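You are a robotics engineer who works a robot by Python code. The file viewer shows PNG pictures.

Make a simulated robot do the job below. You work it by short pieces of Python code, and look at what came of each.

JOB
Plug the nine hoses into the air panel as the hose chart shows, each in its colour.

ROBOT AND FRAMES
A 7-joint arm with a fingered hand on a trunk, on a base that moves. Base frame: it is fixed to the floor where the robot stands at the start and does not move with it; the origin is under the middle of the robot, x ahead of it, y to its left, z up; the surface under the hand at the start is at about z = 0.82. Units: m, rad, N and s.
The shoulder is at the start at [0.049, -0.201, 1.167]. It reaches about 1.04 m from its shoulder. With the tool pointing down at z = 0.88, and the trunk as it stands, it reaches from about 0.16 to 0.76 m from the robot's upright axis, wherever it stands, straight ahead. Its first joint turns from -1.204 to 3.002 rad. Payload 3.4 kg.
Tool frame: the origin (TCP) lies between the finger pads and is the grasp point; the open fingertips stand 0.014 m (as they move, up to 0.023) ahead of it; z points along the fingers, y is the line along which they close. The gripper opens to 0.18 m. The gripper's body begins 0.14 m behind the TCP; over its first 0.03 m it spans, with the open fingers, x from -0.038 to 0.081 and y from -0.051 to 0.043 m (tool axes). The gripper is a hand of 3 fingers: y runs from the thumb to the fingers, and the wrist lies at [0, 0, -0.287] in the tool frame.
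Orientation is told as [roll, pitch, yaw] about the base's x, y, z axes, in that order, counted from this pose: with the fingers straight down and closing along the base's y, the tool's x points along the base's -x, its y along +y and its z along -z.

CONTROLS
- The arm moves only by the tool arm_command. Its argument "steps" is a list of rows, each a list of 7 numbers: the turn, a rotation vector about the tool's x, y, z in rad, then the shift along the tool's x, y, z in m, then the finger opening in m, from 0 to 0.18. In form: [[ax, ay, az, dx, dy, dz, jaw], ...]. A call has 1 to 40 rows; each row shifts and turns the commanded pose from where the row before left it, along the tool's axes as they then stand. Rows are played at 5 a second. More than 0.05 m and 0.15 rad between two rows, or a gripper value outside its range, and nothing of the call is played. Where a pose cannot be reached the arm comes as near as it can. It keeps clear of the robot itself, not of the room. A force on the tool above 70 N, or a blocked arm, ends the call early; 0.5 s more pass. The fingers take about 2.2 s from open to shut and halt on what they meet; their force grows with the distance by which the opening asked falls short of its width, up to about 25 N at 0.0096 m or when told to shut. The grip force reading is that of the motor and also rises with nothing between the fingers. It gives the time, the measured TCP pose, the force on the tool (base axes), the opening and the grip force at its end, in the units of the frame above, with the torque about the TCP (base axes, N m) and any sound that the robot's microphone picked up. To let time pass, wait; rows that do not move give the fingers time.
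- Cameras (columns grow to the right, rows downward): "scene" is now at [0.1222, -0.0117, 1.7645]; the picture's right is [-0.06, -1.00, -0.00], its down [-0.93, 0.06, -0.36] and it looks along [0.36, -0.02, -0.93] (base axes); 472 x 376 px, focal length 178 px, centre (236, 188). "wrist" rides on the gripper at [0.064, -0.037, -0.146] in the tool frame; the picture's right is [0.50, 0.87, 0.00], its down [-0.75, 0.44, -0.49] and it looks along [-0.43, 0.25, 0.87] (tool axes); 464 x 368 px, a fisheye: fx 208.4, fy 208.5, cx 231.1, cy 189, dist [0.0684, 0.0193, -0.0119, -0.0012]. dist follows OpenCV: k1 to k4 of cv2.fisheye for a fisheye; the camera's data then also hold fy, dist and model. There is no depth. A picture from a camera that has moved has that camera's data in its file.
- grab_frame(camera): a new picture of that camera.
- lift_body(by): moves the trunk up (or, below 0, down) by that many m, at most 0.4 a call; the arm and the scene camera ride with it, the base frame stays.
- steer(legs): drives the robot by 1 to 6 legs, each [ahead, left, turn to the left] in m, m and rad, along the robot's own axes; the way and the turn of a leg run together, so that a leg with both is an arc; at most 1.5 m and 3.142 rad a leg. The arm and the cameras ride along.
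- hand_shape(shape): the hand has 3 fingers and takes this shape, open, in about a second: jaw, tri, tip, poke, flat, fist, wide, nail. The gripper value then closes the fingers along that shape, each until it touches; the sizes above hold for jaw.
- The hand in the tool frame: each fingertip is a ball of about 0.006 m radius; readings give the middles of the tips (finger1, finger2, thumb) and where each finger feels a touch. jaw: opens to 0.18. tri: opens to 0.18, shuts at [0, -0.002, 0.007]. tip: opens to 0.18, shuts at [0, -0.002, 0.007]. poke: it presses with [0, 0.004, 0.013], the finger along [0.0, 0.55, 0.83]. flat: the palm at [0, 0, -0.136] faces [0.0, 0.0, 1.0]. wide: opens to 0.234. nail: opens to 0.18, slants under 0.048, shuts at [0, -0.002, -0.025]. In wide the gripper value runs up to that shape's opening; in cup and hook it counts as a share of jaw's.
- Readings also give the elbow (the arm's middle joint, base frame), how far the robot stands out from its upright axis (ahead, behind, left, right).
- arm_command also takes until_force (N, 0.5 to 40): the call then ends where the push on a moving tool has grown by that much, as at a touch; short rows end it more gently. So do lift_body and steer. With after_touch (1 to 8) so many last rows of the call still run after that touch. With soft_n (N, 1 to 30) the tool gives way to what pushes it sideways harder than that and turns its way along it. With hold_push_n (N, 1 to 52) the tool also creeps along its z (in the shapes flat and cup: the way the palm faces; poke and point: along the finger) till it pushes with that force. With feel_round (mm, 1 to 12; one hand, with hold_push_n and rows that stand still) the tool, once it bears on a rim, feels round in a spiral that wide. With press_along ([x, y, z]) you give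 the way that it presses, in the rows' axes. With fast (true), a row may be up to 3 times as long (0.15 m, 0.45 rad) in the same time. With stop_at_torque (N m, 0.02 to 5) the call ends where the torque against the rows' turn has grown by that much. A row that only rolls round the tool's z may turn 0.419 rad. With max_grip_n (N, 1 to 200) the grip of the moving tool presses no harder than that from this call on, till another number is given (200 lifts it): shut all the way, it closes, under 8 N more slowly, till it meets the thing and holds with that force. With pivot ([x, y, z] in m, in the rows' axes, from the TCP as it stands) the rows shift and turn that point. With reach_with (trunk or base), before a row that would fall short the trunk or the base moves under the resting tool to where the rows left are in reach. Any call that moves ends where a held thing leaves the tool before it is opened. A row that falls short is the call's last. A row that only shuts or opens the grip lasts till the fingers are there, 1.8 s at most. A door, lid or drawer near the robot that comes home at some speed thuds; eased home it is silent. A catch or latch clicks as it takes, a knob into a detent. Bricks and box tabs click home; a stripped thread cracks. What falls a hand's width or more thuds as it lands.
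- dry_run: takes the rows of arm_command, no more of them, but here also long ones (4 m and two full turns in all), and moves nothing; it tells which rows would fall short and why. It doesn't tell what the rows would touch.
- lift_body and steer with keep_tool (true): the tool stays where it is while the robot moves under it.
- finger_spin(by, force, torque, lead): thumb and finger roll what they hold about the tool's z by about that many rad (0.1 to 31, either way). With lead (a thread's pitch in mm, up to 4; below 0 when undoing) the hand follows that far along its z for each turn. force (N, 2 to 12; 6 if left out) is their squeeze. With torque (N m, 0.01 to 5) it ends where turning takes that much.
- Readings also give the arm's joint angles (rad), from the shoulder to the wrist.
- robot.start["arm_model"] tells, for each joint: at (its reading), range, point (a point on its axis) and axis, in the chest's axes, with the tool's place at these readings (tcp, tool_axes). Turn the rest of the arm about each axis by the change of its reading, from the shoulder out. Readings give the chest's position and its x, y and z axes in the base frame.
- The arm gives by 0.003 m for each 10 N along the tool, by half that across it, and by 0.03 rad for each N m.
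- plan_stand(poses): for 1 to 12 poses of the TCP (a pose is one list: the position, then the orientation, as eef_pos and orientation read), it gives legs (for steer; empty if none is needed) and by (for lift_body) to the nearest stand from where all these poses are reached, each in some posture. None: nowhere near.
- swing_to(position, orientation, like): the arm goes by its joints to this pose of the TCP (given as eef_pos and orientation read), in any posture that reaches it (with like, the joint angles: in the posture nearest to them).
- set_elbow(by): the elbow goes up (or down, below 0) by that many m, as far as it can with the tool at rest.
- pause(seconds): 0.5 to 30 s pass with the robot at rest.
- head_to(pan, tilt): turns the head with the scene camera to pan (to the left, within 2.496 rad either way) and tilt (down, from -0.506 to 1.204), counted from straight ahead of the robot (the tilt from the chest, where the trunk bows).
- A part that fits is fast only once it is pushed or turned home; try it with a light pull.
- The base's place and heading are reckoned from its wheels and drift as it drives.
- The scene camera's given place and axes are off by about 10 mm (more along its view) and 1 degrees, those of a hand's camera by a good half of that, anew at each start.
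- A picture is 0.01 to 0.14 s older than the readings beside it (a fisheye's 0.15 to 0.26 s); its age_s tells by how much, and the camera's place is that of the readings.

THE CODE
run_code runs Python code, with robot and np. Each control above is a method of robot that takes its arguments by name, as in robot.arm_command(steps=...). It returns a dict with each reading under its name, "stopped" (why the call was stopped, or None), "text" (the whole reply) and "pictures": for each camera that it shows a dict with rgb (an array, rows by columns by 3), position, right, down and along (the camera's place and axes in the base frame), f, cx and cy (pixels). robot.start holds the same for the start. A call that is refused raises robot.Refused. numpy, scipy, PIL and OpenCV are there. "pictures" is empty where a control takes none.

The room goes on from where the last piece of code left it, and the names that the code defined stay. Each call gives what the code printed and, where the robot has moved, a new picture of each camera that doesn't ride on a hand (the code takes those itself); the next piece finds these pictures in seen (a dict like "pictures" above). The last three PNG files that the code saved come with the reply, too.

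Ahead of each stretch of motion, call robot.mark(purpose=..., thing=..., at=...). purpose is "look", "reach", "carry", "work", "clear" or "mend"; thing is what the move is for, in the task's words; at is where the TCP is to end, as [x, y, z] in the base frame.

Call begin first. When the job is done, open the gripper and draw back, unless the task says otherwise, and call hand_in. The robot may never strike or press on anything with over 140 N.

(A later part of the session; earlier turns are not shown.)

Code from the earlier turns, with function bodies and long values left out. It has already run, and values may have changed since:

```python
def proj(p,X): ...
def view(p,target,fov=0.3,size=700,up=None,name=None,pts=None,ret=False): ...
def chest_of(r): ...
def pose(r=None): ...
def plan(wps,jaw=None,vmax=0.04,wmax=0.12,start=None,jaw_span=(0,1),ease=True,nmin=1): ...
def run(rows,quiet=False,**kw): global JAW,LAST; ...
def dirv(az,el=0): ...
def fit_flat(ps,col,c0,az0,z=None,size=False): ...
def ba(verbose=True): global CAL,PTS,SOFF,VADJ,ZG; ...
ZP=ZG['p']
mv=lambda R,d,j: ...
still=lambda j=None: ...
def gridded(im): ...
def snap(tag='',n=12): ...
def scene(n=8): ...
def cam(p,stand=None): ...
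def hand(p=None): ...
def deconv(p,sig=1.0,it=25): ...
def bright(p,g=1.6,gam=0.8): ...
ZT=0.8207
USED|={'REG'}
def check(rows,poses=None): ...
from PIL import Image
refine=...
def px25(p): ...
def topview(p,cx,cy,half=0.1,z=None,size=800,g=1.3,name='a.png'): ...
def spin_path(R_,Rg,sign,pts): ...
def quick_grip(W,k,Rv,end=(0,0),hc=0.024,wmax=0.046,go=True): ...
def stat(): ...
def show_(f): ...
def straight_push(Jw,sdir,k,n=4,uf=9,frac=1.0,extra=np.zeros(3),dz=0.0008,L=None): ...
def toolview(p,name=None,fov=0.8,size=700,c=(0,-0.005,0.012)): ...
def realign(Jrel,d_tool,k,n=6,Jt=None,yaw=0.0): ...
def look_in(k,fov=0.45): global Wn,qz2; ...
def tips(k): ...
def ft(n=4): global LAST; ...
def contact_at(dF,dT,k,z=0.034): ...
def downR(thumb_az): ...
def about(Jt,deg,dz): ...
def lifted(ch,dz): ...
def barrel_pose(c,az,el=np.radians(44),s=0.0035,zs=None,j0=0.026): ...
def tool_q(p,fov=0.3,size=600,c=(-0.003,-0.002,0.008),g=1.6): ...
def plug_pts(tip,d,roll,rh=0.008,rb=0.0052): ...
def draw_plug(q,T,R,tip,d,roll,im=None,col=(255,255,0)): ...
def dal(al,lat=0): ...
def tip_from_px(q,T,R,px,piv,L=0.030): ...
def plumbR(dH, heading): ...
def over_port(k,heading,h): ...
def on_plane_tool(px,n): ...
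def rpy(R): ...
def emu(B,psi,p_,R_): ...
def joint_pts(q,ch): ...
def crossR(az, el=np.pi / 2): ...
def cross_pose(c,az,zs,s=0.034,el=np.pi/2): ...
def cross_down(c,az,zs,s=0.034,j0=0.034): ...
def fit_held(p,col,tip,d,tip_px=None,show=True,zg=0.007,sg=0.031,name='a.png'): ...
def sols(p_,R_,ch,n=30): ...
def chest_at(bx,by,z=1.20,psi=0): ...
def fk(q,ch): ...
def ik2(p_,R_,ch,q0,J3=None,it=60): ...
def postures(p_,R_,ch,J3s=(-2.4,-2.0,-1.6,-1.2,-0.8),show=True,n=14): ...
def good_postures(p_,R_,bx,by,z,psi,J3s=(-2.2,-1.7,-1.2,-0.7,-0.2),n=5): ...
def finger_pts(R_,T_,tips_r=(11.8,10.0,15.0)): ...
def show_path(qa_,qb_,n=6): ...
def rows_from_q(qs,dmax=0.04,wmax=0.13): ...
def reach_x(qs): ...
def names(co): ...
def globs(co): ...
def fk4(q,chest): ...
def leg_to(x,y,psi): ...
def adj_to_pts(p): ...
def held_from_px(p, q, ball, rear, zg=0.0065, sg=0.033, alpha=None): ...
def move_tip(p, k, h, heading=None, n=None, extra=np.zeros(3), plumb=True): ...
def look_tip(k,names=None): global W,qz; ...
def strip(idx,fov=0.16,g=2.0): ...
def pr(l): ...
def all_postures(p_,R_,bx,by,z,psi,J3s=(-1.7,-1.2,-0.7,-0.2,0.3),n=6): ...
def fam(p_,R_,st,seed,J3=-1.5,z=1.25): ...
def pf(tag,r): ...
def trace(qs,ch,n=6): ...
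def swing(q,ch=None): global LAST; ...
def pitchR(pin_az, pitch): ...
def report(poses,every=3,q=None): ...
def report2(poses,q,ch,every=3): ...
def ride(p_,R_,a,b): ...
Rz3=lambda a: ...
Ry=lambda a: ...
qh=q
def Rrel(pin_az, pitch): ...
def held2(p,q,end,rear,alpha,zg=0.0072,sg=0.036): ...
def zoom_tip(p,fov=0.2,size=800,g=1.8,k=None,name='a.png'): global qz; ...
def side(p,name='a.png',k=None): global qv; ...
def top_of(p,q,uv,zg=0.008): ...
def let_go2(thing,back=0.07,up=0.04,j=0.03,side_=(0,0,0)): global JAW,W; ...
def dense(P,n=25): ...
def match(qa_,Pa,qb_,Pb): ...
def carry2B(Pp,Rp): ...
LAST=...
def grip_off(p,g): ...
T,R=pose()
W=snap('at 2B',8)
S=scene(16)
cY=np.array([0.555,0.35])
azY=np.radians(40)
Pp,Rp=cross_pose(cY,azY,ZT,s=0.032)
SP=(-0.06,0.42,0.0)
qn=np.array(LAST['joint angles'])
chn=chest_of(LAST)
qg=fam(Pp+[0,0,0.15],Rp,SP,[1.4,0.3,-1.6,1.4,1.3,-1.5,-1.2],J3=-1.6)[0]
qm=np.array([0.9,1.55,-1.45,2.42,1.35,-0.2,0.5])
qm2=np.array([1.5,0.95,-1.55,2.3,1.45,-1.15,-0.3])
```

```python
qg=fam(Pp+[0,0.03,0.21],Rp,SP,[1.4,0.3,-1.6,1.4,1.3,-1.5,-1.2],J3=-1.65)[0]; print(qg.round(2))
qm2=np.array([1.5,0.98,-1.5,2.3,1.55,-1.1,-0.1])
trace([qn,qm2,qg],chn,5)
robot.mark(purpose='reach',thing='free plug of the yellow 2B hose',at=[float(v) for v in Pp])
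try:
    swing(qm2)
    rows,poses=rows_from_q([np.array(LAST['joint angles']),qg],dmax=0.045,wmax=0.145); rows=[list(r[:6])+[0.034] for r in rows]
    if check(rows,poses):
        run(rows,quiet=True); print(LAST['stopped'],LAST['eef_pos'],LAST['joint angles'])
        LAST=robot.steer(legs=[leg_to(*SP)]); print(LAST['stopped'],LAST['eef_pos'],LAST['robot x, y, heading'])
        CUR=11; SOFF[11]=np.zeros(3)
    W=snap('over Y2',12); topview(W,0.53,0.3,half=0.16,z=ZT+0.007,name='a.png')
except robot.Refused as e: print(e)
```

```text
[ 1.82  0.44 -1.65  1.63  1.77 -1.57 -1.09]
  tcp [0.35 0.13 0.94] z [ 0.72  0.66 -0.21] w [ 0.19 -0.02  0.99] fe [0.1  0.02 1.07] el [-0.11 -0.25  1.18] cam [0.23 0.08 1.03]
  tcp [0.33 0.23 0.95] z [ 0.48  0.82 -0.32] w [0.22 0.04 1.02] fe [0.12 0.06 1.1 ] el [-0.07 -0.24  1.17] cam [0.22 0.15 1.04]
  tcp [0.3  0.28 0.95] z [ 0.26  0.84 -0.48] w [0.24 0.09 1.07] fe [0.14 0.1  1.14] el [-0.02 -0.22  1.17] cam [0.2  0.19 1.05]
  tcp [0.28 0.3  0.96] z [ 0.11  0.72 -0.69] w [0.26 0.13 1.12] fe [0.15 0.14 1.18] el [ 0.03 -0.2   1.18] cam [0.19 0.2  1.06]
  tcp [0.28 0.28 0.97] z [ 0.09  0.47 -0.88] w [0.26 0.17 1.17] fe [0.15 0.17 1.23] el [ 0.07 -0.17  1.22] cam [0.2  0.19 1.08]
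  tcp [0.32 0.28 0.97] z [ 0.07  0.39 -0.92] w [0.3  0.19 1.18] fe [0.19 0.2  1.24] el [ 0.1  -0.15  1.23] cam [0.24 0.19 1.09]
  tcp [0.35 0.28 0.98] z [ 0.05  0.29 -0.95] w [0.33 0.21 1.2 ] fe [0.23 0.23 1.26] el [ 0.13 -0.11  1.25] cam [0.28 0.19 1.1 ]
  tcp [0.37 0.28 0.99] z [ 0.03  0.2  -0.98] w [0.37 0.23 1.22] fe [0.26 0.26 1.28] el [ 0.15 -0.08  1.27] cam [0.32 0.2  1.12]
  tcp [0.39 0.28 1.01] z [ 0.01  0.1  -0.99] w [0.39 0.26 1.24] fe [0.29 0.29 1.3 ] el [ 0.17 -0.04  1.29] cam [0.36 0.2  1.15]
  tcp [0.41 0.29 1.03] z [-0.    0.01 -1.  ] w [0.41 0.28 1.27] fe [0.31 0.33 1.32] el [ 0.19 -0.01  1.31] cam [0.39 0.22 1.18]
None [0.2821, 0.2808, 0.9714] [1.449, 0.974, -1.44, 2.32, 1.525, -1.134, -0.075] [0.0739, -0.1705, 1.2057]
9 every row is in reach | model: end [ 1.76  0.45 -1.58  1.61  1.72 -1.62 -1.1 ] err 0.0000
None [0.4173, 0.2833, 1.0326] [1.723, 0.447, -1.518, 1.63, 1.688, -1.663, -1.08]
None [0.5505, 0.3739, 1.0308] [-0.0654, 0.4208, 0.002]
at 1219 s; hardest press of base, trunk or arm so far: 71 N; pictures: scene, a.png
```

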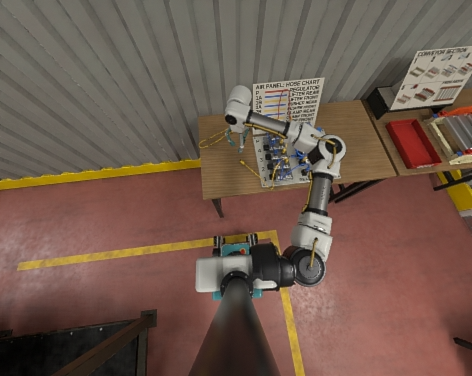

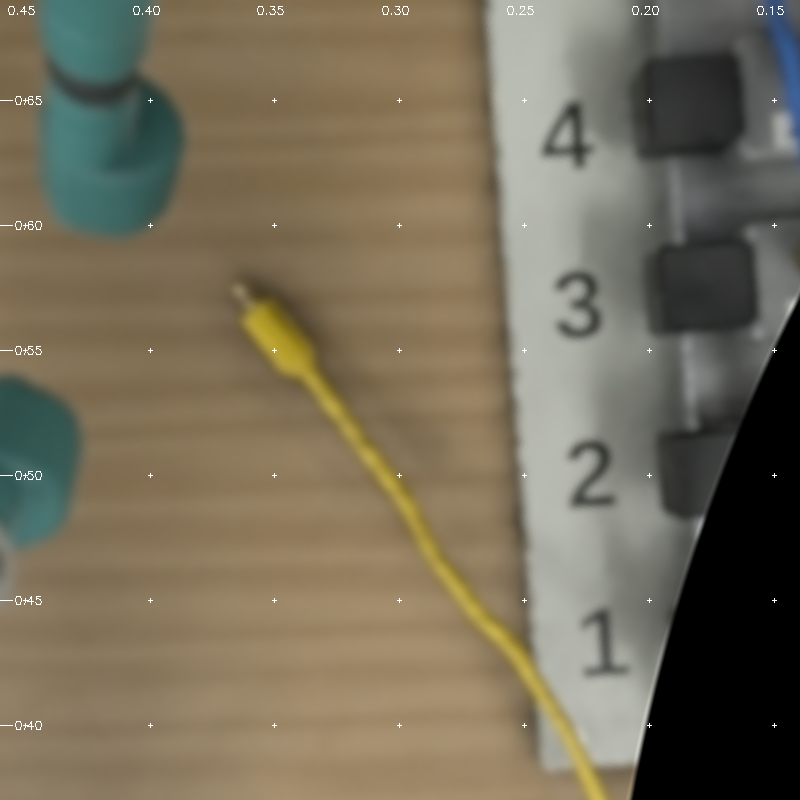

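```python
r=fit_flat([cam(W)],'y',(0.554,0.347),np.radians(39)); print(r)
cY=r[0][:2]; azY=r[0][2]
P,Rg=cross_pose(cY,azY,ZT,s=0.0325)
rows,poses=plan([(P+[0,0,0.03],Rg)],jaw=0.034,vmax=0.035)
if check(rows,poses): run(rows+[still(0.034)]*2,quiet=True,max_grip_n=10)
W1=snap('near Y',12)
for z in (ZT+0.007,ZT+0.010,ZT+0.013): print(round(z-ZT,3),fit_flat([cam(W)],'y',cY,azY,z=z)[0].round(4),fit_flat([cam(W1)],'y',cY,azY,z=z)[0].round(4))
topview(W1,0.555,0.35,half=0.05,z=ZT+0.007,name='b.png')
```

```text
(array([0.5541572 , 0.34741803, 0.70119449]), np.float64(2.7362012171745294))
7 every row is in reach | model: end [ 1.53  0.5  -1.7   1.66  1.49 -1.41 -1.1 ] err 0.0000
0.007 [0.5542 0.3474 0.701 ] [0.5538 0.3479 0.7069]
0.01 [0.5539 0.347  0.7005] [0.5534 0.3468 0.7025]
0.013 [0.5537 0.3466 0.7011] [0.5529 0.3455 0.6984]
at 1220 s; hardest press of base, trunk or arm so far: 71 N; pictures: scene, b.png
```

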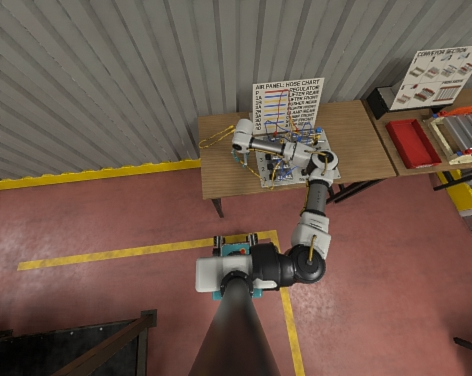

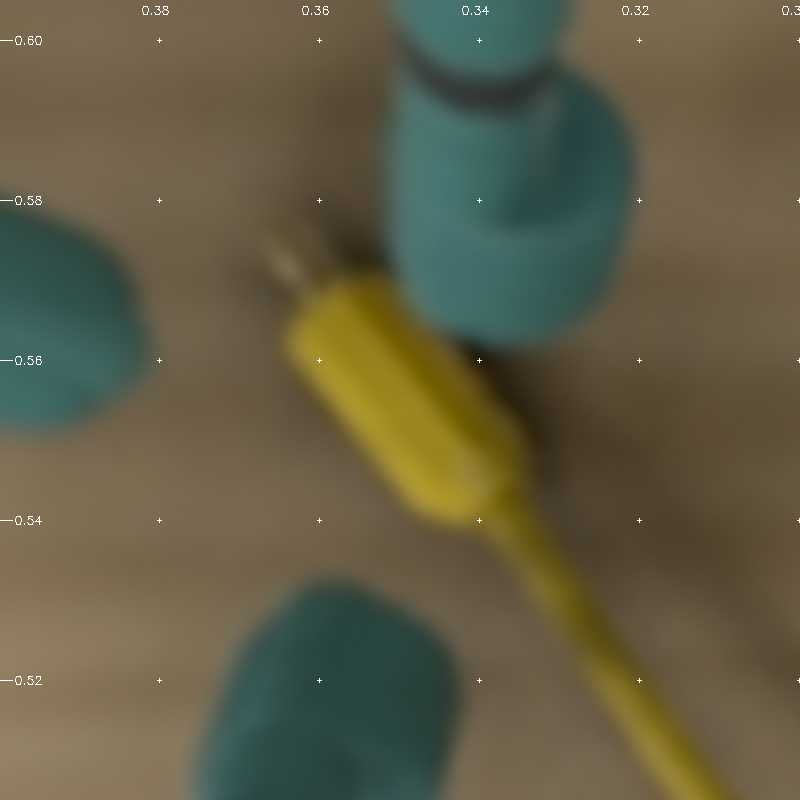

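```python
cY=np.array([0.5539,0.3476]); azY=0.704
if cross_down(cY,azY,ZT,s=0.033):
    W2=snap('down Y',8); r=fit_flat([cam(W2)],'y',cY,azY); Th,Rh=hand(W2); c=np.r_[r[0][:2],ZP]; d=dirv(r[0][2]); t0=Rh.T@(c+d*0.0285-Th); print('tip',(t0*1000).round(1))
    T,R=pose(); fz=(LAST.get('mean force') or LAST['contact_force'])[2]
    dx=float(np.clip(t0[0]+0.0325,-0.002,0.002))
    run([mv(R,np.array([0,0,0.0003+0.0003*min(fz,4)])+R[:,0]*dx,0.030),still(0.022),still(0.009),still(0.009),still(0.009)],quiet=True,max_grip_n=10); stat()
W2=snap('closed Y',12)
q,T_,R_=tool_q(W2,fov=0.5,size=800,c=(-0.008,-0.004,0.008),g=1.6); Image.fromarray(gridded(np.ascontiguousarray(np.asarray(q['rgb']).astype(np.uint8)))).save('a.png')
r=fit_flat([cam(W2)],'y',cY,azY-0.2); Th,Rh=hand(W2); c=np.r_[r[0][:2],ZP]; d=dirv(r[0][2]); print('tip',(Rh.T@(c+d*0.0285-Th)*1000).round(1),np.degrees(np.arctan2(*(Rh.T@d)[1::-1])))
```

```text
7 every row is in reach | model: end [ 1.45  0.5  -1.66  1.64  1.42 -1.41 -1.11] err 0.0000
None w 0.0337 0.0 F [0.18, -0.22, 0.49] [[0.0198, 0.0116, 0.0064], [-0.02, 0.0121, 0.0066], [-0.0006, -0.0233, 0.0077]] touch [[0.0204, 0.012, 0.0144], None, None] pinch [0.5503 0.3484 0.8283] None
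z [0.5483, 0.348, 0.8346] target [0.5476 0.3481 0.8352]
tip [-31.2  -6.7   6.8]
None w 0.0231 9.9 F [0.1, -0.18, 0.17] [[0.0101, 0.0069, 0.005], [-0.0078, 0.006, 0.0047], [-0.0001, -0.0154, 0.0059]] touch [[0.0073, 0.0034, 0.0041], [-0.0075, 0.0011, 0.0049], [-0.0009, -0.0124, 0.0058]] pinch [0.5498 0.3479 0.8284] None
tip [-34.9 -10.4   7.4] -172.26889171304222
at 1224 s; hardest press of base, trunk or arm so far: 71 N; pictures: scene, a.png
```

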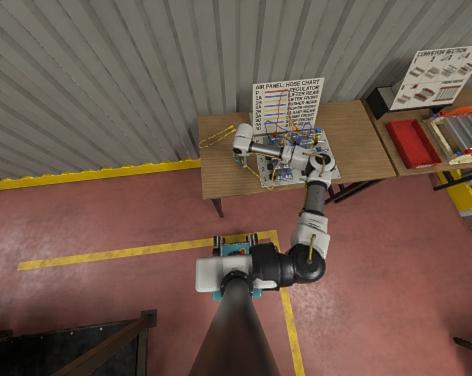

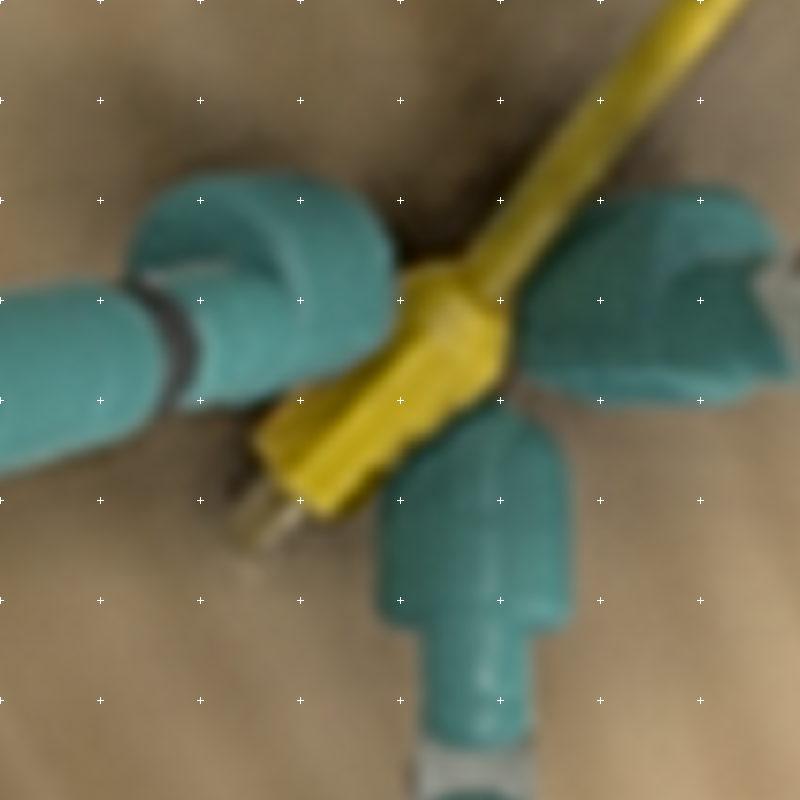

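```python
PORT='PF'
tp_,dd_=held2(W2,q,(246,540),(478,290),90,zg=0.0072,sg=0.034); tipH,dH=tp_,dd_
T,R=pose()
w1=(np.array([0.47,0.40,1.0]),pitchR(72,8))
rows,poses=plan([(T+[0,0,0.04],R),w1],vmax=0.025,wmax=0.1)
robot.mark(purpose='carry',thing='free plug of the yellow 2B hose to PUSHER FRONT',at=[0.455,-0.148,0.92])
if check(rows,poses): run(rows+[still()]*2,quiet=True); stat()
SB=(-0.23,0.29,0.0)
if LAST['gripper_width']>0.015 and np.linalg.norm(LAST['mean force'])<1.5:
    LAST=robot.steer(legs=[leg_to(*SB)],until_force=2.5); print(LAST['stopped'],LAST['eef_pos'],LAST['robot x, y, heading'],LAST['contact_force'],LAST['gripper_width'])
    CUR=12; SOFF[12]=np.zeros(3)
W=snap('back Y2',12)
Image.fromarray(np.asarray(bright(cam(W),1.3)['rgb']).astype(np.uint8)).resize((1392,1104),Image.BICUBIC).save('b.png')
S=scene(12); view(cam(S),[0.42,0.15,0.88],fov=0.7,size=900,name='c.png')
```

```text
tip [-33.9 -11.    7.2] az -169.9 len 43.4 tip-port [114.6 502.5 -54.3] dir [0.864 0.503 0.   ]
12 every row is in reach | model: end [ 1.82  0.39 -1.71  1.82  1.77 -1.61 -1.59] err 0.0000
None w 0.0226 10.0 F [0.13, 0.31, 0.34] [[0.0081, 0.0074, 0.0049], [-0.0072, 0.0063, 0.0052], [-0.0001, -0.0154, 0.0059]] touch [[0.0061, 0.0049, 0.0056], [-0.0064, 0.0019, 0.0057], [-0.0004, -0.0123, 0.0064]] pinch [0.4702 0.4009 0.9939] None
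None [0.3074, 0.2707, 1.0005] [-0.2232, 0.2857, 0.0] [-0.6, -0.3, 0.0] 0.0192
at 1232 s; hardest press of base, trunk or arm so far: 71 N; pictures: scene, b.png, c.png
```

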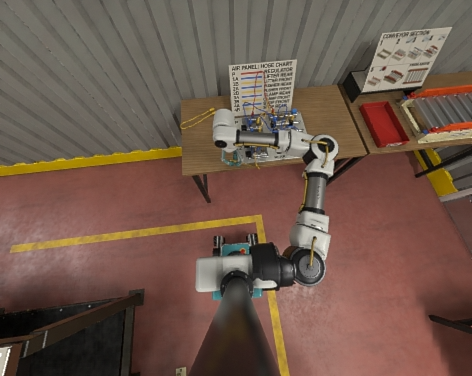

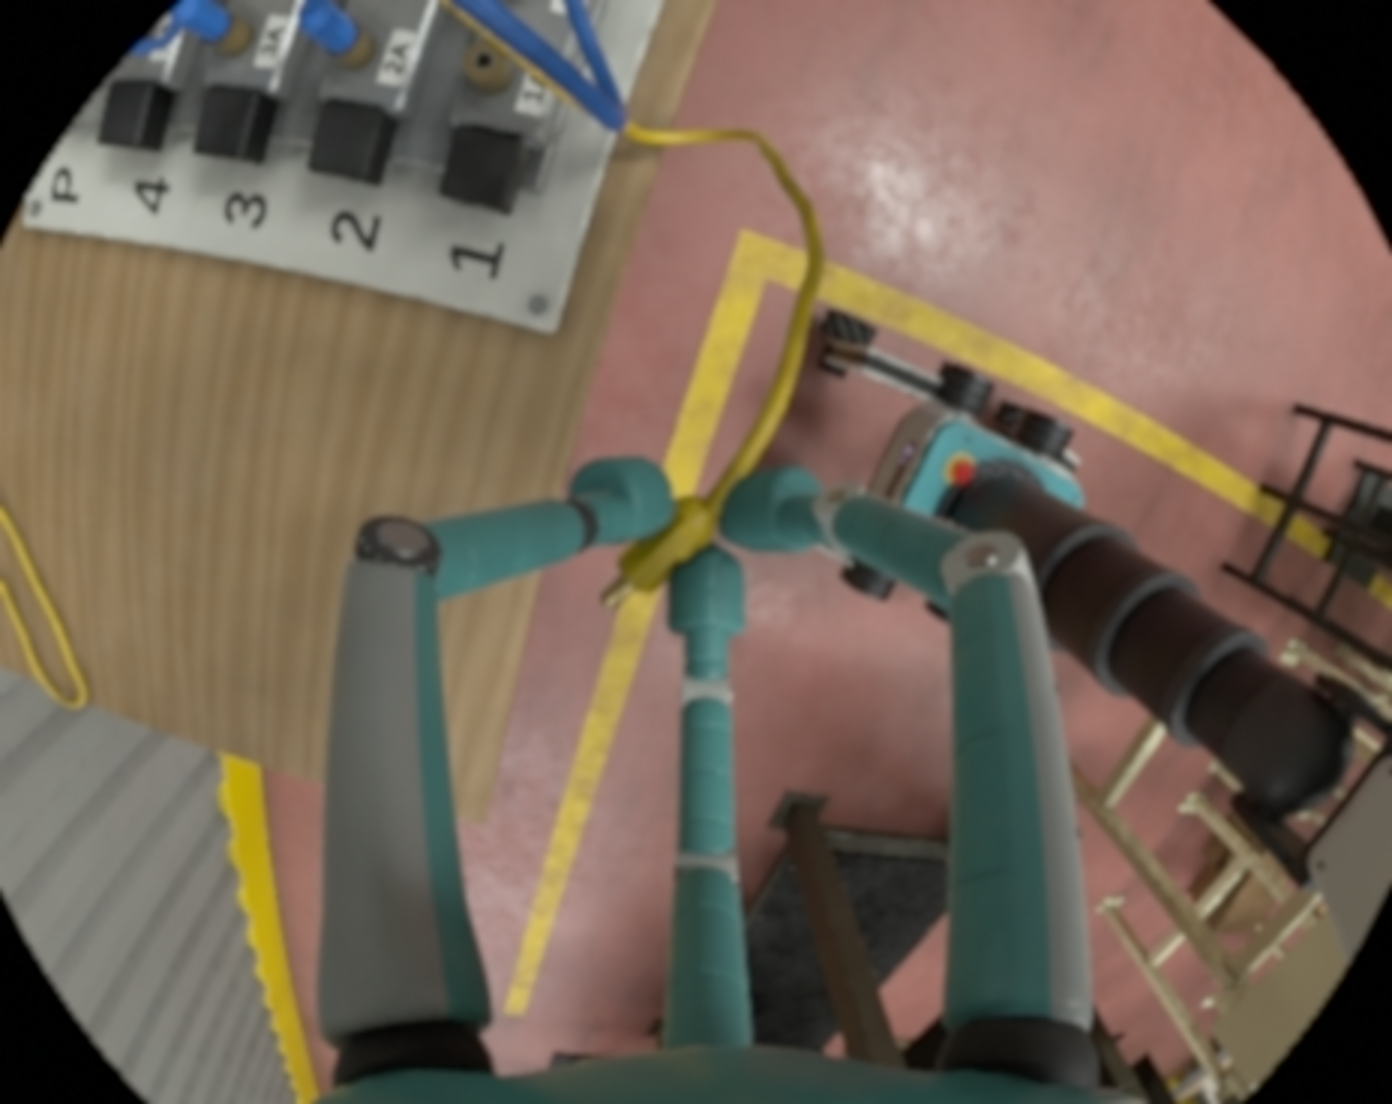

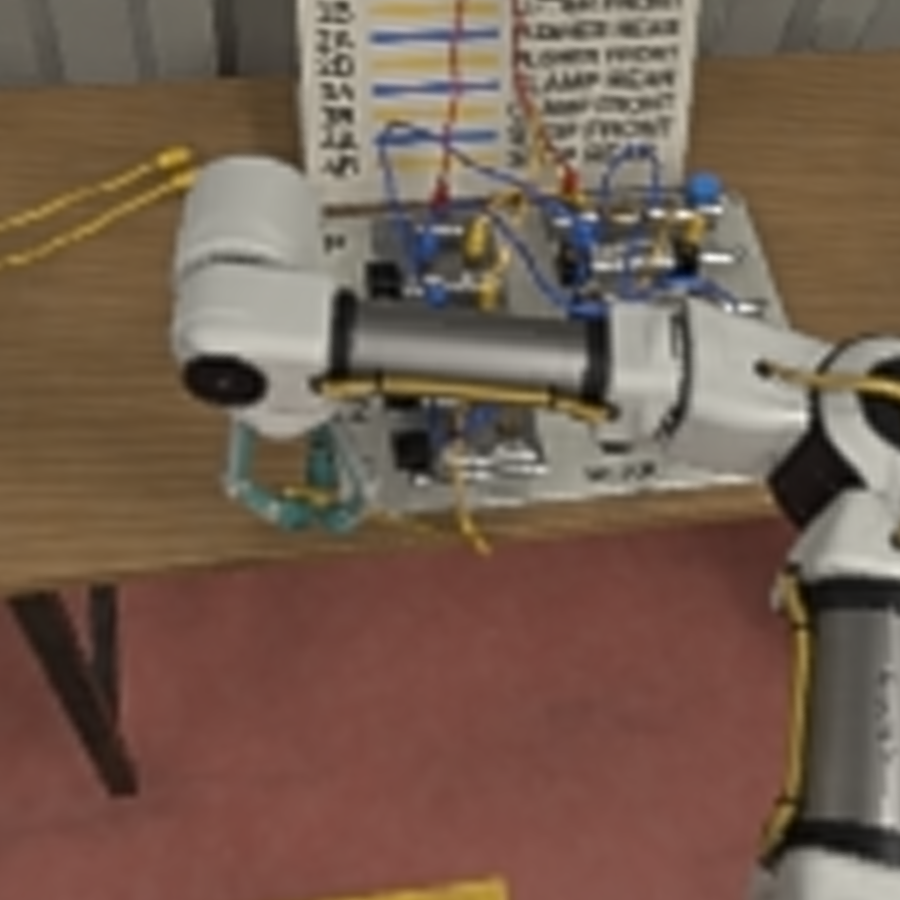

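```python
q,T_,R_=tool_q(W,fov=0.4,size=800,c=(-0.018,-0.008,0.007),g=2.0); Image.fromarray(gridded(np.ascontiguousarray(np.asarray(q['rgb']).astype(np.uint8)))).save('a.png'); print(LAST['fingertips'],LAST['joint angles'])
refine(W,['1A'],search=0.012)
tipH=np.array([-0.0345,-0.017,0.0072]); a_=np.radians(-157); dH=np.array([np.cos(a_),np.sin(a_),0.0])
T,R=pose(); print('pin az',np.degrees(np.arctan2(*(R@dH)[1::-1])))
hPF=25
Pe,Re=over_port('PF',np.radians(hPF),0.03)
pos=[[0.265,0.15,1.03],[0.27,0.0,1.04],[0.29,-0.15,1.02],[0.335,-0.21,0.975]]
for sched in ([(75,10),(95,25),(135,50),(182,78)],[(70,12),(85,28),(125,55),(180,80)]):
    wps=[(p_,pitchR(a,b)) for p_,(a,b) in zip(pos,sched)]+[(Pe-dirv(np.radians(hPF))*0.02,Re)]
    rows,poses=plan(wps,vmax=0.03,wmax=0.10); report(poses,4); check(rows)
```

```text
[[0.0078, 0.0076, 0.0054], [-0.0072, 0.0063, 0.0052], [-0.0001, -0.0154, 0.0059]] [1.698, 0.398, -1.562, 1.834, 1.689, -1.728, -1.562]
ports ['1A'] adj [ 0.3 -2.1  0.3 -1.7 -0.5 -0.3] rms px 0.1
pin az 59.06671733144766
0 tcp [0.3, 0.26, 1.0] q [1.74, 0.43, -1.61, 1.86, 1.72, -1.69, -1.6] e0.000 el [0.17, -0.04, 1.29] fe [0.21, 0.32, 1.29] w [0.31, 0.29, 1.23]
4 tcp [0.27, 0.16, 1.03] q [1.9, 0.67, -1.72, 2.07, 1.8, -1.67, -1.88] e0.000 el [0.11, -0.12, 1.33] fe [0.17, 0.23, 1.31] w [0.28, 0.2, 1.26]
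8 tcp [0.27, 0.04, 1.04] q [2.01, 0.82, -1.88, 2.16, 1.69, -1.76, -2.25] e0.000 el [0.07, -0.17, 1.35] fe [0.16, 0.17, 1.3] w [0.27, 0.12, 1.26]
12 tcp [0.27, -0.06, 1.04] q [2.06, 1.01, -2.04, 2.32, 1.33, -1.8, -2.59] e0.000 el [0.02, -0.22, 1.33] fe [0.12, 0.11, 1.24] w [0.23, 0.06, 1.23]
16 tcp [0.28, -0.13, 1.03] q [1.94, 1.27, -2.13, 2.45, 0.76, -1.74, -2.98] e0.000 el [-0.05, -0.27, 1.27] fe [0.07, 0.05, 1.16] w [0.18, -0.0, 1.19]
20 tcp [0.3, -0.17, 1.01] q [1.8, 1.57, -2.25, 2.46, 0.17, -1.36, -3.0] e0.083 el [-0.16, -0.29, 1.23] fe [0.03, -0.03, 1.08] w [0.13, -0.07, 1.14]
24 tcp [0.31, -0.2, 0.99] q [0.7, 1.77, -1.43, 2.19, -0.56, -0.74, -2.86] e0.000 el [-0.22, -0.29, 1.28] fe [0.01, -0.2, 1.01] w [0.1, -0.15, 1.08]
28 tcp [0.34, -0.21, 0.97] q [0.68, 1.69, -1.37, 1.75, -1.63, -0.55, -1.94] e0.000 el [-0.2, -0.29, 1.26] fe [0.07, -0.35, 1.02] w [0.12, -0.23, 1.01]
32 tcp [0.43, -0.16, 0.95] q [0.8, 1.38, -1.29, 1.35, -2.38, -0.67, -1.32] e0.000 el [-0.11, -0.28, 1.18] fe [0.21, -0.35, 1.02] w [0.22, -0.25, 0.96]
33 tcp [0.44, -0.16, 0.95] q [0.85, 1.34, -1.33, 1.3, -2.41, -0.7, -1.29] e0.000 el [-0.1, -0.27, 1.17] fe [0.22, -0.35, 1.02] w [0.23, -0.25, 0.95]
34 would fall short: row 19, 20, 21, 22, 23, 24, 25, 26, 27, 28, 29 (row 19: joint 3, 4, 7 at its end (1 is at the shoulder); short by 0.007 m and 0.052 rad; another posture of the arm reaches the last pose; with reach_with the robot looks for a place from which the rows are in reach)
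0 tcp [0.3, 0.26, 1.0] q [1.74, 0.43, -1.61, 1.85, 1.72, -1.69, -1.59] e0.000 el [0.17, -0.04, 1.29] fe [0.21, 0.32, 1.29] w [0.31, 0.29, 1.23]
4 tcp [0.27, 0.16, 1.03] q [1.91, 0.64, -1.73, 2.04, 1.83, -1.68, -1.8] e0.000 el [0.12, -0.11, 1.34] fe [0.18, 0.24, 1.31] w [0.28, 0.21, 1.26]
8 tcp [0.27, 0.05, 1.04] q [2.02, 0.76, -1.9, 2.09, 1.75, -1.78, -2.1] e0.000 el [0.09, -0.15, 1.36] fe [0.18, 0.19, 1.3] w [0.28, 0.13, 1.25]
12 tcp [0.27, -0.05, 1.04] q [2.09, 0.88, -2.1, 2.24, 1.45, -1.83, -2.38] e0.000 el [0.05, -0.19, 1.35] fe [0.15, 0.14, 1.24] w [0.25, 0.08, 1.23]
16 tcp [0.28, -0.12, 1.03] q [2.02, 1.08, -2.24, 2.39, 0.91, -1.85, -2.68] e0.000 el [0.0, -0.23, 1.31] fe [0.09, 0.08, 1.16] w [0.21, 0.03, 1.18]
20 tcp [0.29, -0.16, 1.01] q [1.78, 1.36, -2.25, 2.45, 0.26, -1.68, -3.0] e0.008 el [-0.09, -0.28, 1.24] fe [0.05, 0.01, 1.08] w [0.15, -0.02, 1.13]
24 tcp [0.31, -0.19, 1.0] q [1.24, 1.65, -1.91, 2.32, -0.31, -1.1, -3.0] e0.024 el [-0.2, -0.29, 1.24] fe [0.01, -0.11, 1.01] w [0.11, -0.1, 1.08]
28 tcp [0.33, -0.21, 0.98] q [0.92, 1.72, -1.67, 1.95, -1.1, -0.65, -2.46] e0.000 el [-0.21, -0.29, 1.26] fe [0.03, -0.28, 0.99] w [0.1, -0.19, 1.03]
32 tcp [0.39, -0.19, 0.96] q [0.88, 1.53, -1.48, 1.53, -2.04, -0.62, -1.6] e0.000 el [-0.15, -0.29, 1.21] fe [0.14, -0.36, 1.02] w [0.17, -0.25, 0.98]
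35 tcp [0.44, -0.16, 0.95] q [0.98, 1.34, -1.5, 1.29, -2.35, -0.72, -1.32] e0.000 el [-0.1, -0.27, 1.18] fe [0.22, -0.36, 1.02] w [0.23, -0.25, 0.95]
36 would fall short: row 23, 24, 25, 26, 27, 28, 29, 30, 31 (row 23: joint 3, 7 at its end (1 is at the shoulder); short by 0.009 m and 0.105 rad; another posture of the arm reaches the last pose; with reach_with the robot looks for a place from which the rows are in reach)
at 1232 s; hardest press of base, trunk or arm so far: 71 N; pictures: scene, a.png
```

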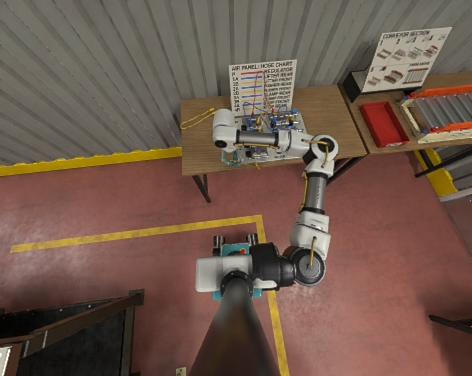

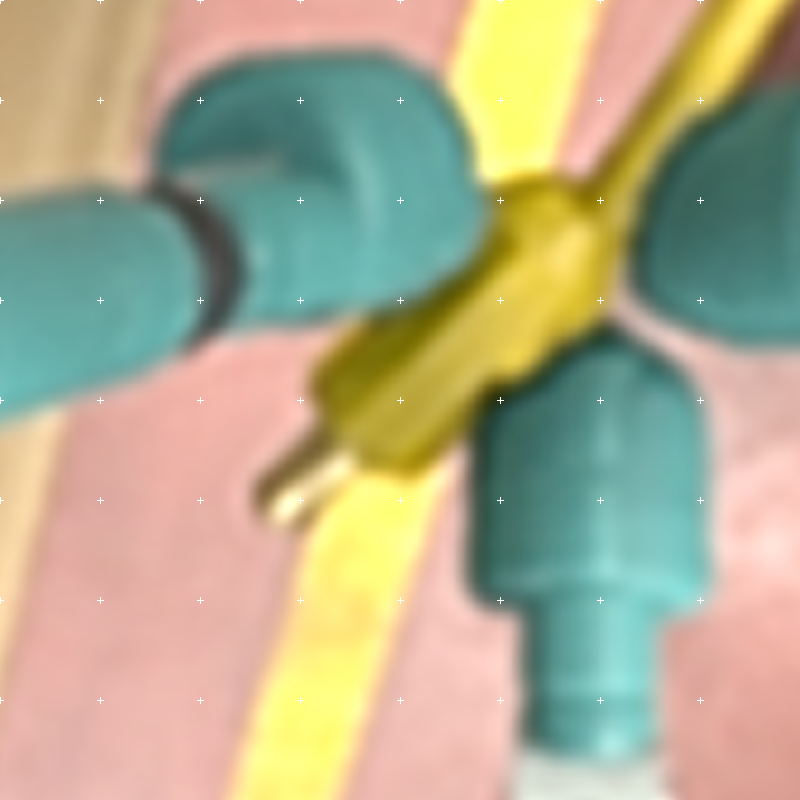

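```python
for al in (88,92): held2(W,q,(276,503),(582,212),al,zg=0.0062,sg=0.034)
tipH,dH=held2(W,q,(276,503),(582,212),90,zg=0.0062,sg=0.034)
hPF=18
Pe,Re=over_port('PF',np.radians(hPF),0.03)
pos=[[0.265,0.15,1.03],[0.28,0.0,1.04],[0.31,-0.14,1.02],[0.35,-0.21,0.975]]
for sched in ([(68,12),(80,28),(112,55),(160,80)],[(66,14),(75,32),(108,62),(160,84)]):
    wps=[(p_,pitchR(a,b)) for p_,(a,b) in zip(pos,sched)]+[(Pe-dirv(np.radians(hPF))*0.02,Re)]
    rows,poses=plan(wps,vmax=0.03,wmax=0.10); report(poses,4); check(rows)
```

```text
tip [-36.9 -12.3   7.4] az -167.1 len 43.1 tip-port [-141.6  443.5  106.6] dir [ 0.35   0.921 -0.171]
tip [-35.4 -12.7   5. ] az -165.8 len 41.6 tip-port [-141.3  442.3  109.1] dir [ 0.373  0.922 -0.102]
tip [-36.1 -12.5   6.2] az -166.4 len 42.3 tip-port [-141.4  442.9  107.8] dir [ 0.362  0.922 -0.137]
0 tcp [0.3, 0.26, 1.0] q [1.74, 0.43, -1.61, 1.85, 1.72, -1.69, -1.58] e0.000 el [0.17, -0.04, 1.29] fe [0.21, 0.32, 1.29] w [0.31, 0.29, 1.23]
4 tcp [0.27, 0.16, 1.03] q [1.91, 0.65, -1.74, 2.04, 1.83, -1.68, -1.63] e0.000 el [0.12, -0.11, 1.34] fe [0.18, 0.24, 1.31] w [0.28, 0.2, 1.26]
8 tcp [0.27, 0.04, 1.04] q [2.02, 0.75, -1.92, 2.04, 1.77, -1.79, -1.91] e0.000 el [0.09, -0.15, 1.36] fe [0.2, 0.19, 1.3] w [0.29, 0.13, 1.25]
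12 tcp [0.29, -0.06, 1.04] q [2.08, 0.82, -2.12, 2.14, 1.48, -1.84, -2.18] e0.000 el [0.07, -0.17, 1.36] fe [0.18, 0.15, 1.24] w [0.28, 0.08, 1.22]
16 tcp [0.31, -0.13, 1.02] q [2.01, 0.95, -2.29, 2.26, 0.97, -1.88, -2.42] e0.000 el [0.04, -0.21, 1.32] fe [0.13, 0.09, 1.15] w [0.25, 0.04, 1.16]
20 tcp [0.32, -0.17, 1.01] q [1.74, 1.23, -2.26, 2.32, 0.25, -1.75, -2.73] e0.000 el [-0.04, -0.26, 1.24] fe [0.08, 0.01, 1.05] w [0.19, -0.01, 1.11]
24 tcp [0.34, -0.2, 0.99] q [1.31, 1.49, -2.03, 2.19, -0.37, -1.29, -2.82] e0.000 el [-0.14, -0.29, 1.21] fe [0.05, -0.1, 0.97] w [0.15, -0.09, 1.05]
28 tcp [0.37, -0.21, 0.97] q [1.01, 1.56, -1.79, 1.88, -0.98, -0.84, -2.41] e0.000 el [-0.17, -0.29, 1.22] fe [0.06, -0.24, 0.94] w [0.14, -0.17, 1.0]
32 tcp [0.42, -0.17, 0.95] q [0.96, 1.43, -1.59, 1.49, -1.82, -0.65, -1.64] e0.000 el [-0.12, -0.28, 1.19] fe [0.17, -0.33, 0.98] w [0.2, -0.22, 0.96]
34 tcp [0.44, -0.15, 0.95] q [0.99, 1.36, -1.57, 1.38, -2.06, -0.67, -1.43] e0.000 el [-0.1, -0.28, 1.18] fe [0.2, -0.34, 0.99] w [0.22, -0.22, 0.95]
35 every row is in reach
0 tcp [0.3, 0.26, 1.0] q [1.74, 0.43, -1.61, 1.85, 1.72, -1.69, -1.58] e0.000 el [0.17, -0.04, 1.29] fe [0.21, 0.32, 1.29] w [0.31, 0.29, 1.23]
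4 tcp [0.27, 0.16, 1.03] q [1.92, 0.62, -1.76, 2.01, 1.85, -1.69, -1.6] e0.000 el [0.12, -0.1, 1.34] fe [0.18, 0.25, 1.31] w [0.29, 0.21, 1.25]
8 tcp [0.27, 0.04, 1.04] q [2.03, 0.69, -1.95, 2.0, 1.81, -1.81, -1.85] e0.000 el [0.1, -0.13, 1.36] fe [0.21, 0.2, 1.29] w [0.3, 0.14, 1.25]
12 tcp [0.29, -0.05, 1.04] q [2.09, 0.73, -2.18, 2.07, 1.55, -1.86, -2.07] e0.000 el [0.09, -0.14, 1.37] fe [0.19, 0.17, 1.23] w [0.3, 0.1, 1.21]
16 tcp [0.3, -0.12, 1.02] q [2.04, 0.8, -2.37, 2.2, 1.1, -1.91, -2.24] e0.000 el [0.07, -0.17, 1.34] fe [0.15, 0.11, 1.14] w [0.26, 0.07, 1.15]
20 tcp [0.32, -0.17, 1.01] q [1.84, 1.06, -2.41, 2.29, 0.38, -1.9, -2.52] e0.000 el [0.01, -0.23, 1.27] fe [0.09, 0.04, 1.05] w [0.2, 0.01, 1.1]
24 tcp [0.33, -0.2, 0.99] q [1.39, 1.39, -2.13, 2.2, -0.33, -1.5, -2.77] e0.000 el [-0.1, -0.28, 1.21] fe [0.06, -0.07, 0.97] w [0.15, -0.06, 1.04]
28 tcp [0.36, -0.21, 0.97] q [1.05, 1.53, -1.87, 1.94, -0.88, -1.02, -2.51] e0.000 el [-0.16, -0.29, 1.21] fe [0.05, -0.21, 0.93] w [0.13, -0.15, 0.99]
32 tcp [0.41, -0.18, 0.96] q [0.95, 1.47, -1.64, 1.58, -1.59, -0.69, -1.85] e0.000 el [-0.14, -0.29, 1.2] fe [0.13, -0.32, 0.96] w [0.18, -0.21, 0.96]
35 tcp [0.44, -0.15, 0.95] q [0.99, 1.36, -1.57, 1.38, -2.05, -0.67, -1.43] e0.000 el [-0.1, -0.28, 1.18] fe [0.2, -0.34, 0.99] w [0.22, -0.22, 0.95]
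36 every row is in reach
at 1232 s; hardest press of base, trunk or arm so far: 71 N; pictures: scene
```

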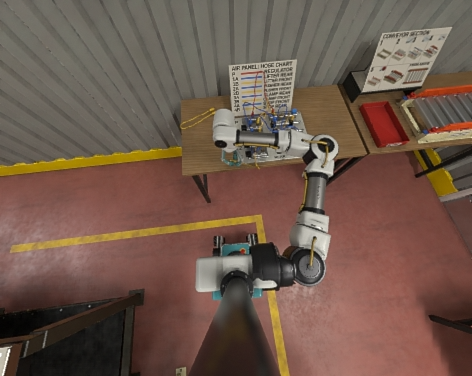

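```python
sched=[(70,12),(82,28),(112,55),(160,80)]
wps=[(p_,pitchR(a,b)) for p_,(a,b) in zip(pos,sched)]+[(Pe-dirv(np.radians(hPF))*0.02,Re)]
rows,poses=plan(wps,vmax=0.03,wmax=0.10)
if check(rows):
    run(rows[:12],quiet=True); stat(); print(LAST['joint angles'])
W=snap('carry',8)
Image.fromarray(np.asarray(bright(cam(W),1.3)['rgb']).astype(np.uint8)).resize((1392,1104),Image.BICUBIC).save('a.png')
S=scene(8); view(cam(S),[0.42,0.05,0.92],fov=0.7,size=900,name='b.png')
```

```text
35 every row is in reach
None w 0.0203 10.0 F [-0.3, -0.1, -0.5] [[0.0067, 0.0072, 0.0039], [-0.0072, 0.0063, 0.0052], [-0.0001, -0.0154, 0.0059]] touch [[0.0056, 0.0052, 0.0051], [-0.0058, 0.003, 0.0046], [-0.001, -0.0127, 0.0062]] pinch [ 0.2865 -0.0397  1.0318] None
[2.08, 0.801, -2.061, 2.122, 1.58, -1.84, -2.126]
at 1237 s; hardest press of base, trunk or arm so far: 71 N; pictures: scene, a.png, b.png
```

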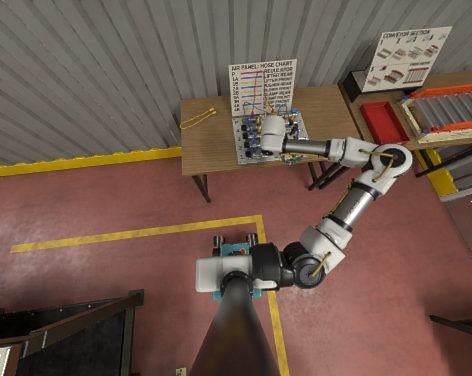

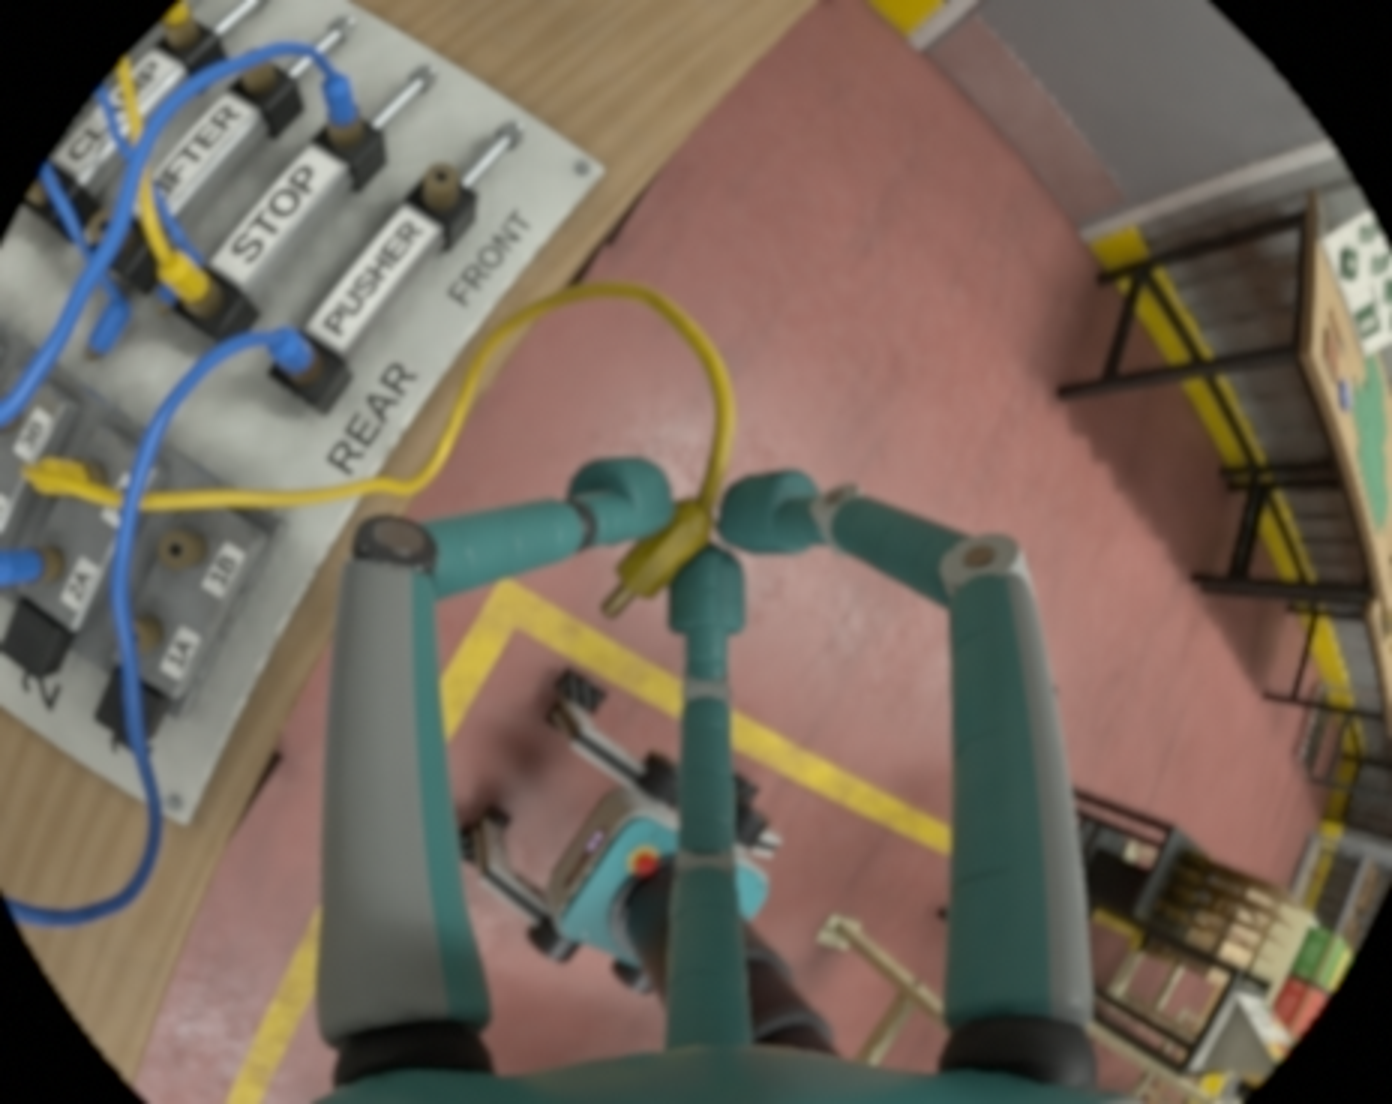

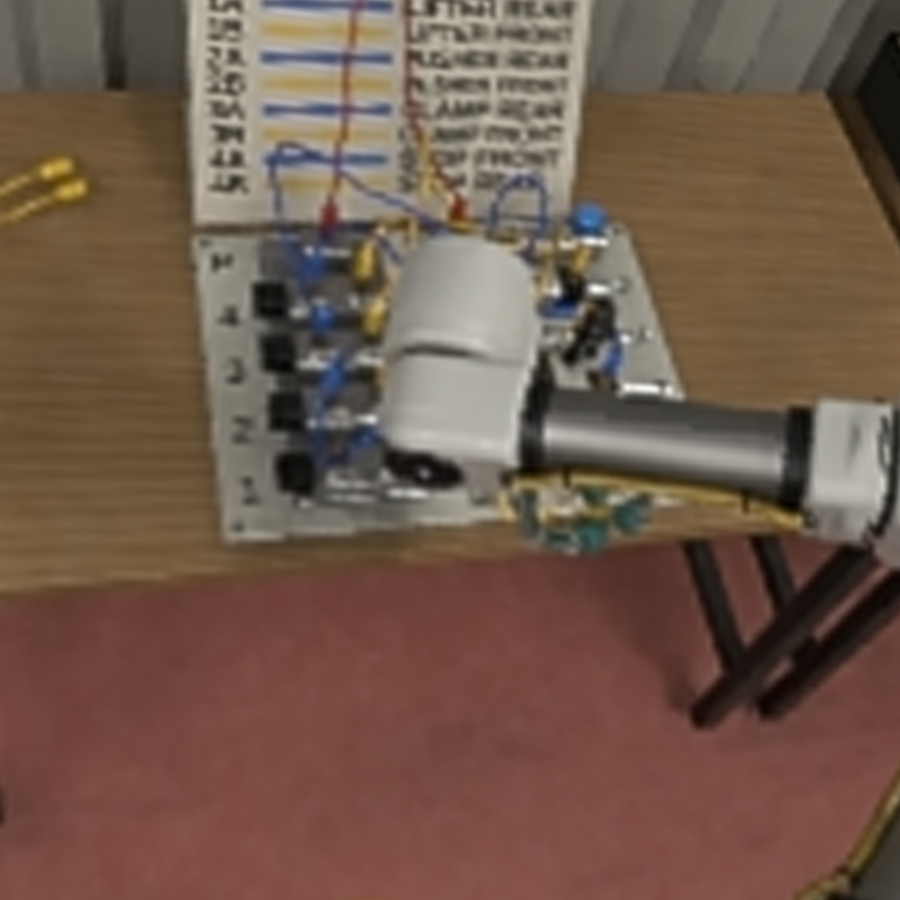

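```python
refine(W,['1B','PF','1A'],search=0.01); adj_to_pts(W)
run(rows[12:]+[still()]*2,quiet=True); stat(); print(LAST['joint angles'])
W=snap('over PF',16); refine(W,['PF','1B','LF'],search=0.008)
Image.fromarray(np.asarray(bright(cam(W),1.3)['rgb']).astype(np.uint8)).resize((928,736),Image.BICUBIC).save('b.png')
def held_view(p,name='a.png',g=1.8):
    global qh
    Th,Rh=hand(p); qh=view(bright(deconv(cam(p),1.0,15),g),Th+Rh@(tipH-dH*0.02),fov=0.33,size=1000,up=-(Rh@dH),ret=True)
    im=gridded(np.ascontiguousarray(np.asarray(qh['rgb']).astype(np.uint8))); im2=im.copy(); draw_plug(qh,Th,Rh,tipH,dH,0.0,im=im2,col=(255,0,0))
    Image.fromarray(np.hstack([im,im2])).save(name); print('model tip px',proj(qh,Th+Rh@tipH).round(),'top px',proj(qh,Th+Rh@(tipH-dH*0.043)).round())
held_view(W)
```

```text
ports ['1B', 'PF'] adj [ 0.1 -0.8  0.5 -1.  -0.5 -1.1] rms px 0.11
ports shifted [-0.1  1.2 -0.7]
None w 0.0206 7.2 F [-0.12, 0.16, -0.45] [[0.0067, 0.0072, 0.0039], [-0.0082, 0.0057, 0.0052], [0.0, -0.0154, 0.0058]] touch [[0.0031, 0.004, 0.0059], [-0.0079, 0.0026, 0.0055], [-0.001, -0.0102, 0.0057]] pinch [ 0.4472 -0.152   0.9496] None
[1.445, 1.344, -2.135, 1.41, -1.878, -0.761, -1.522]
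ports ['PF'] adj [-0.2  1.1 -0.2  0.4  0.3  0.7] rms px 0.06
model tip px [500. 786.] top px [500. 138.]
at 1245 s; hardest press of base, trunk or arm so far: 71 N; pictures: scene, b.png, a.png
```

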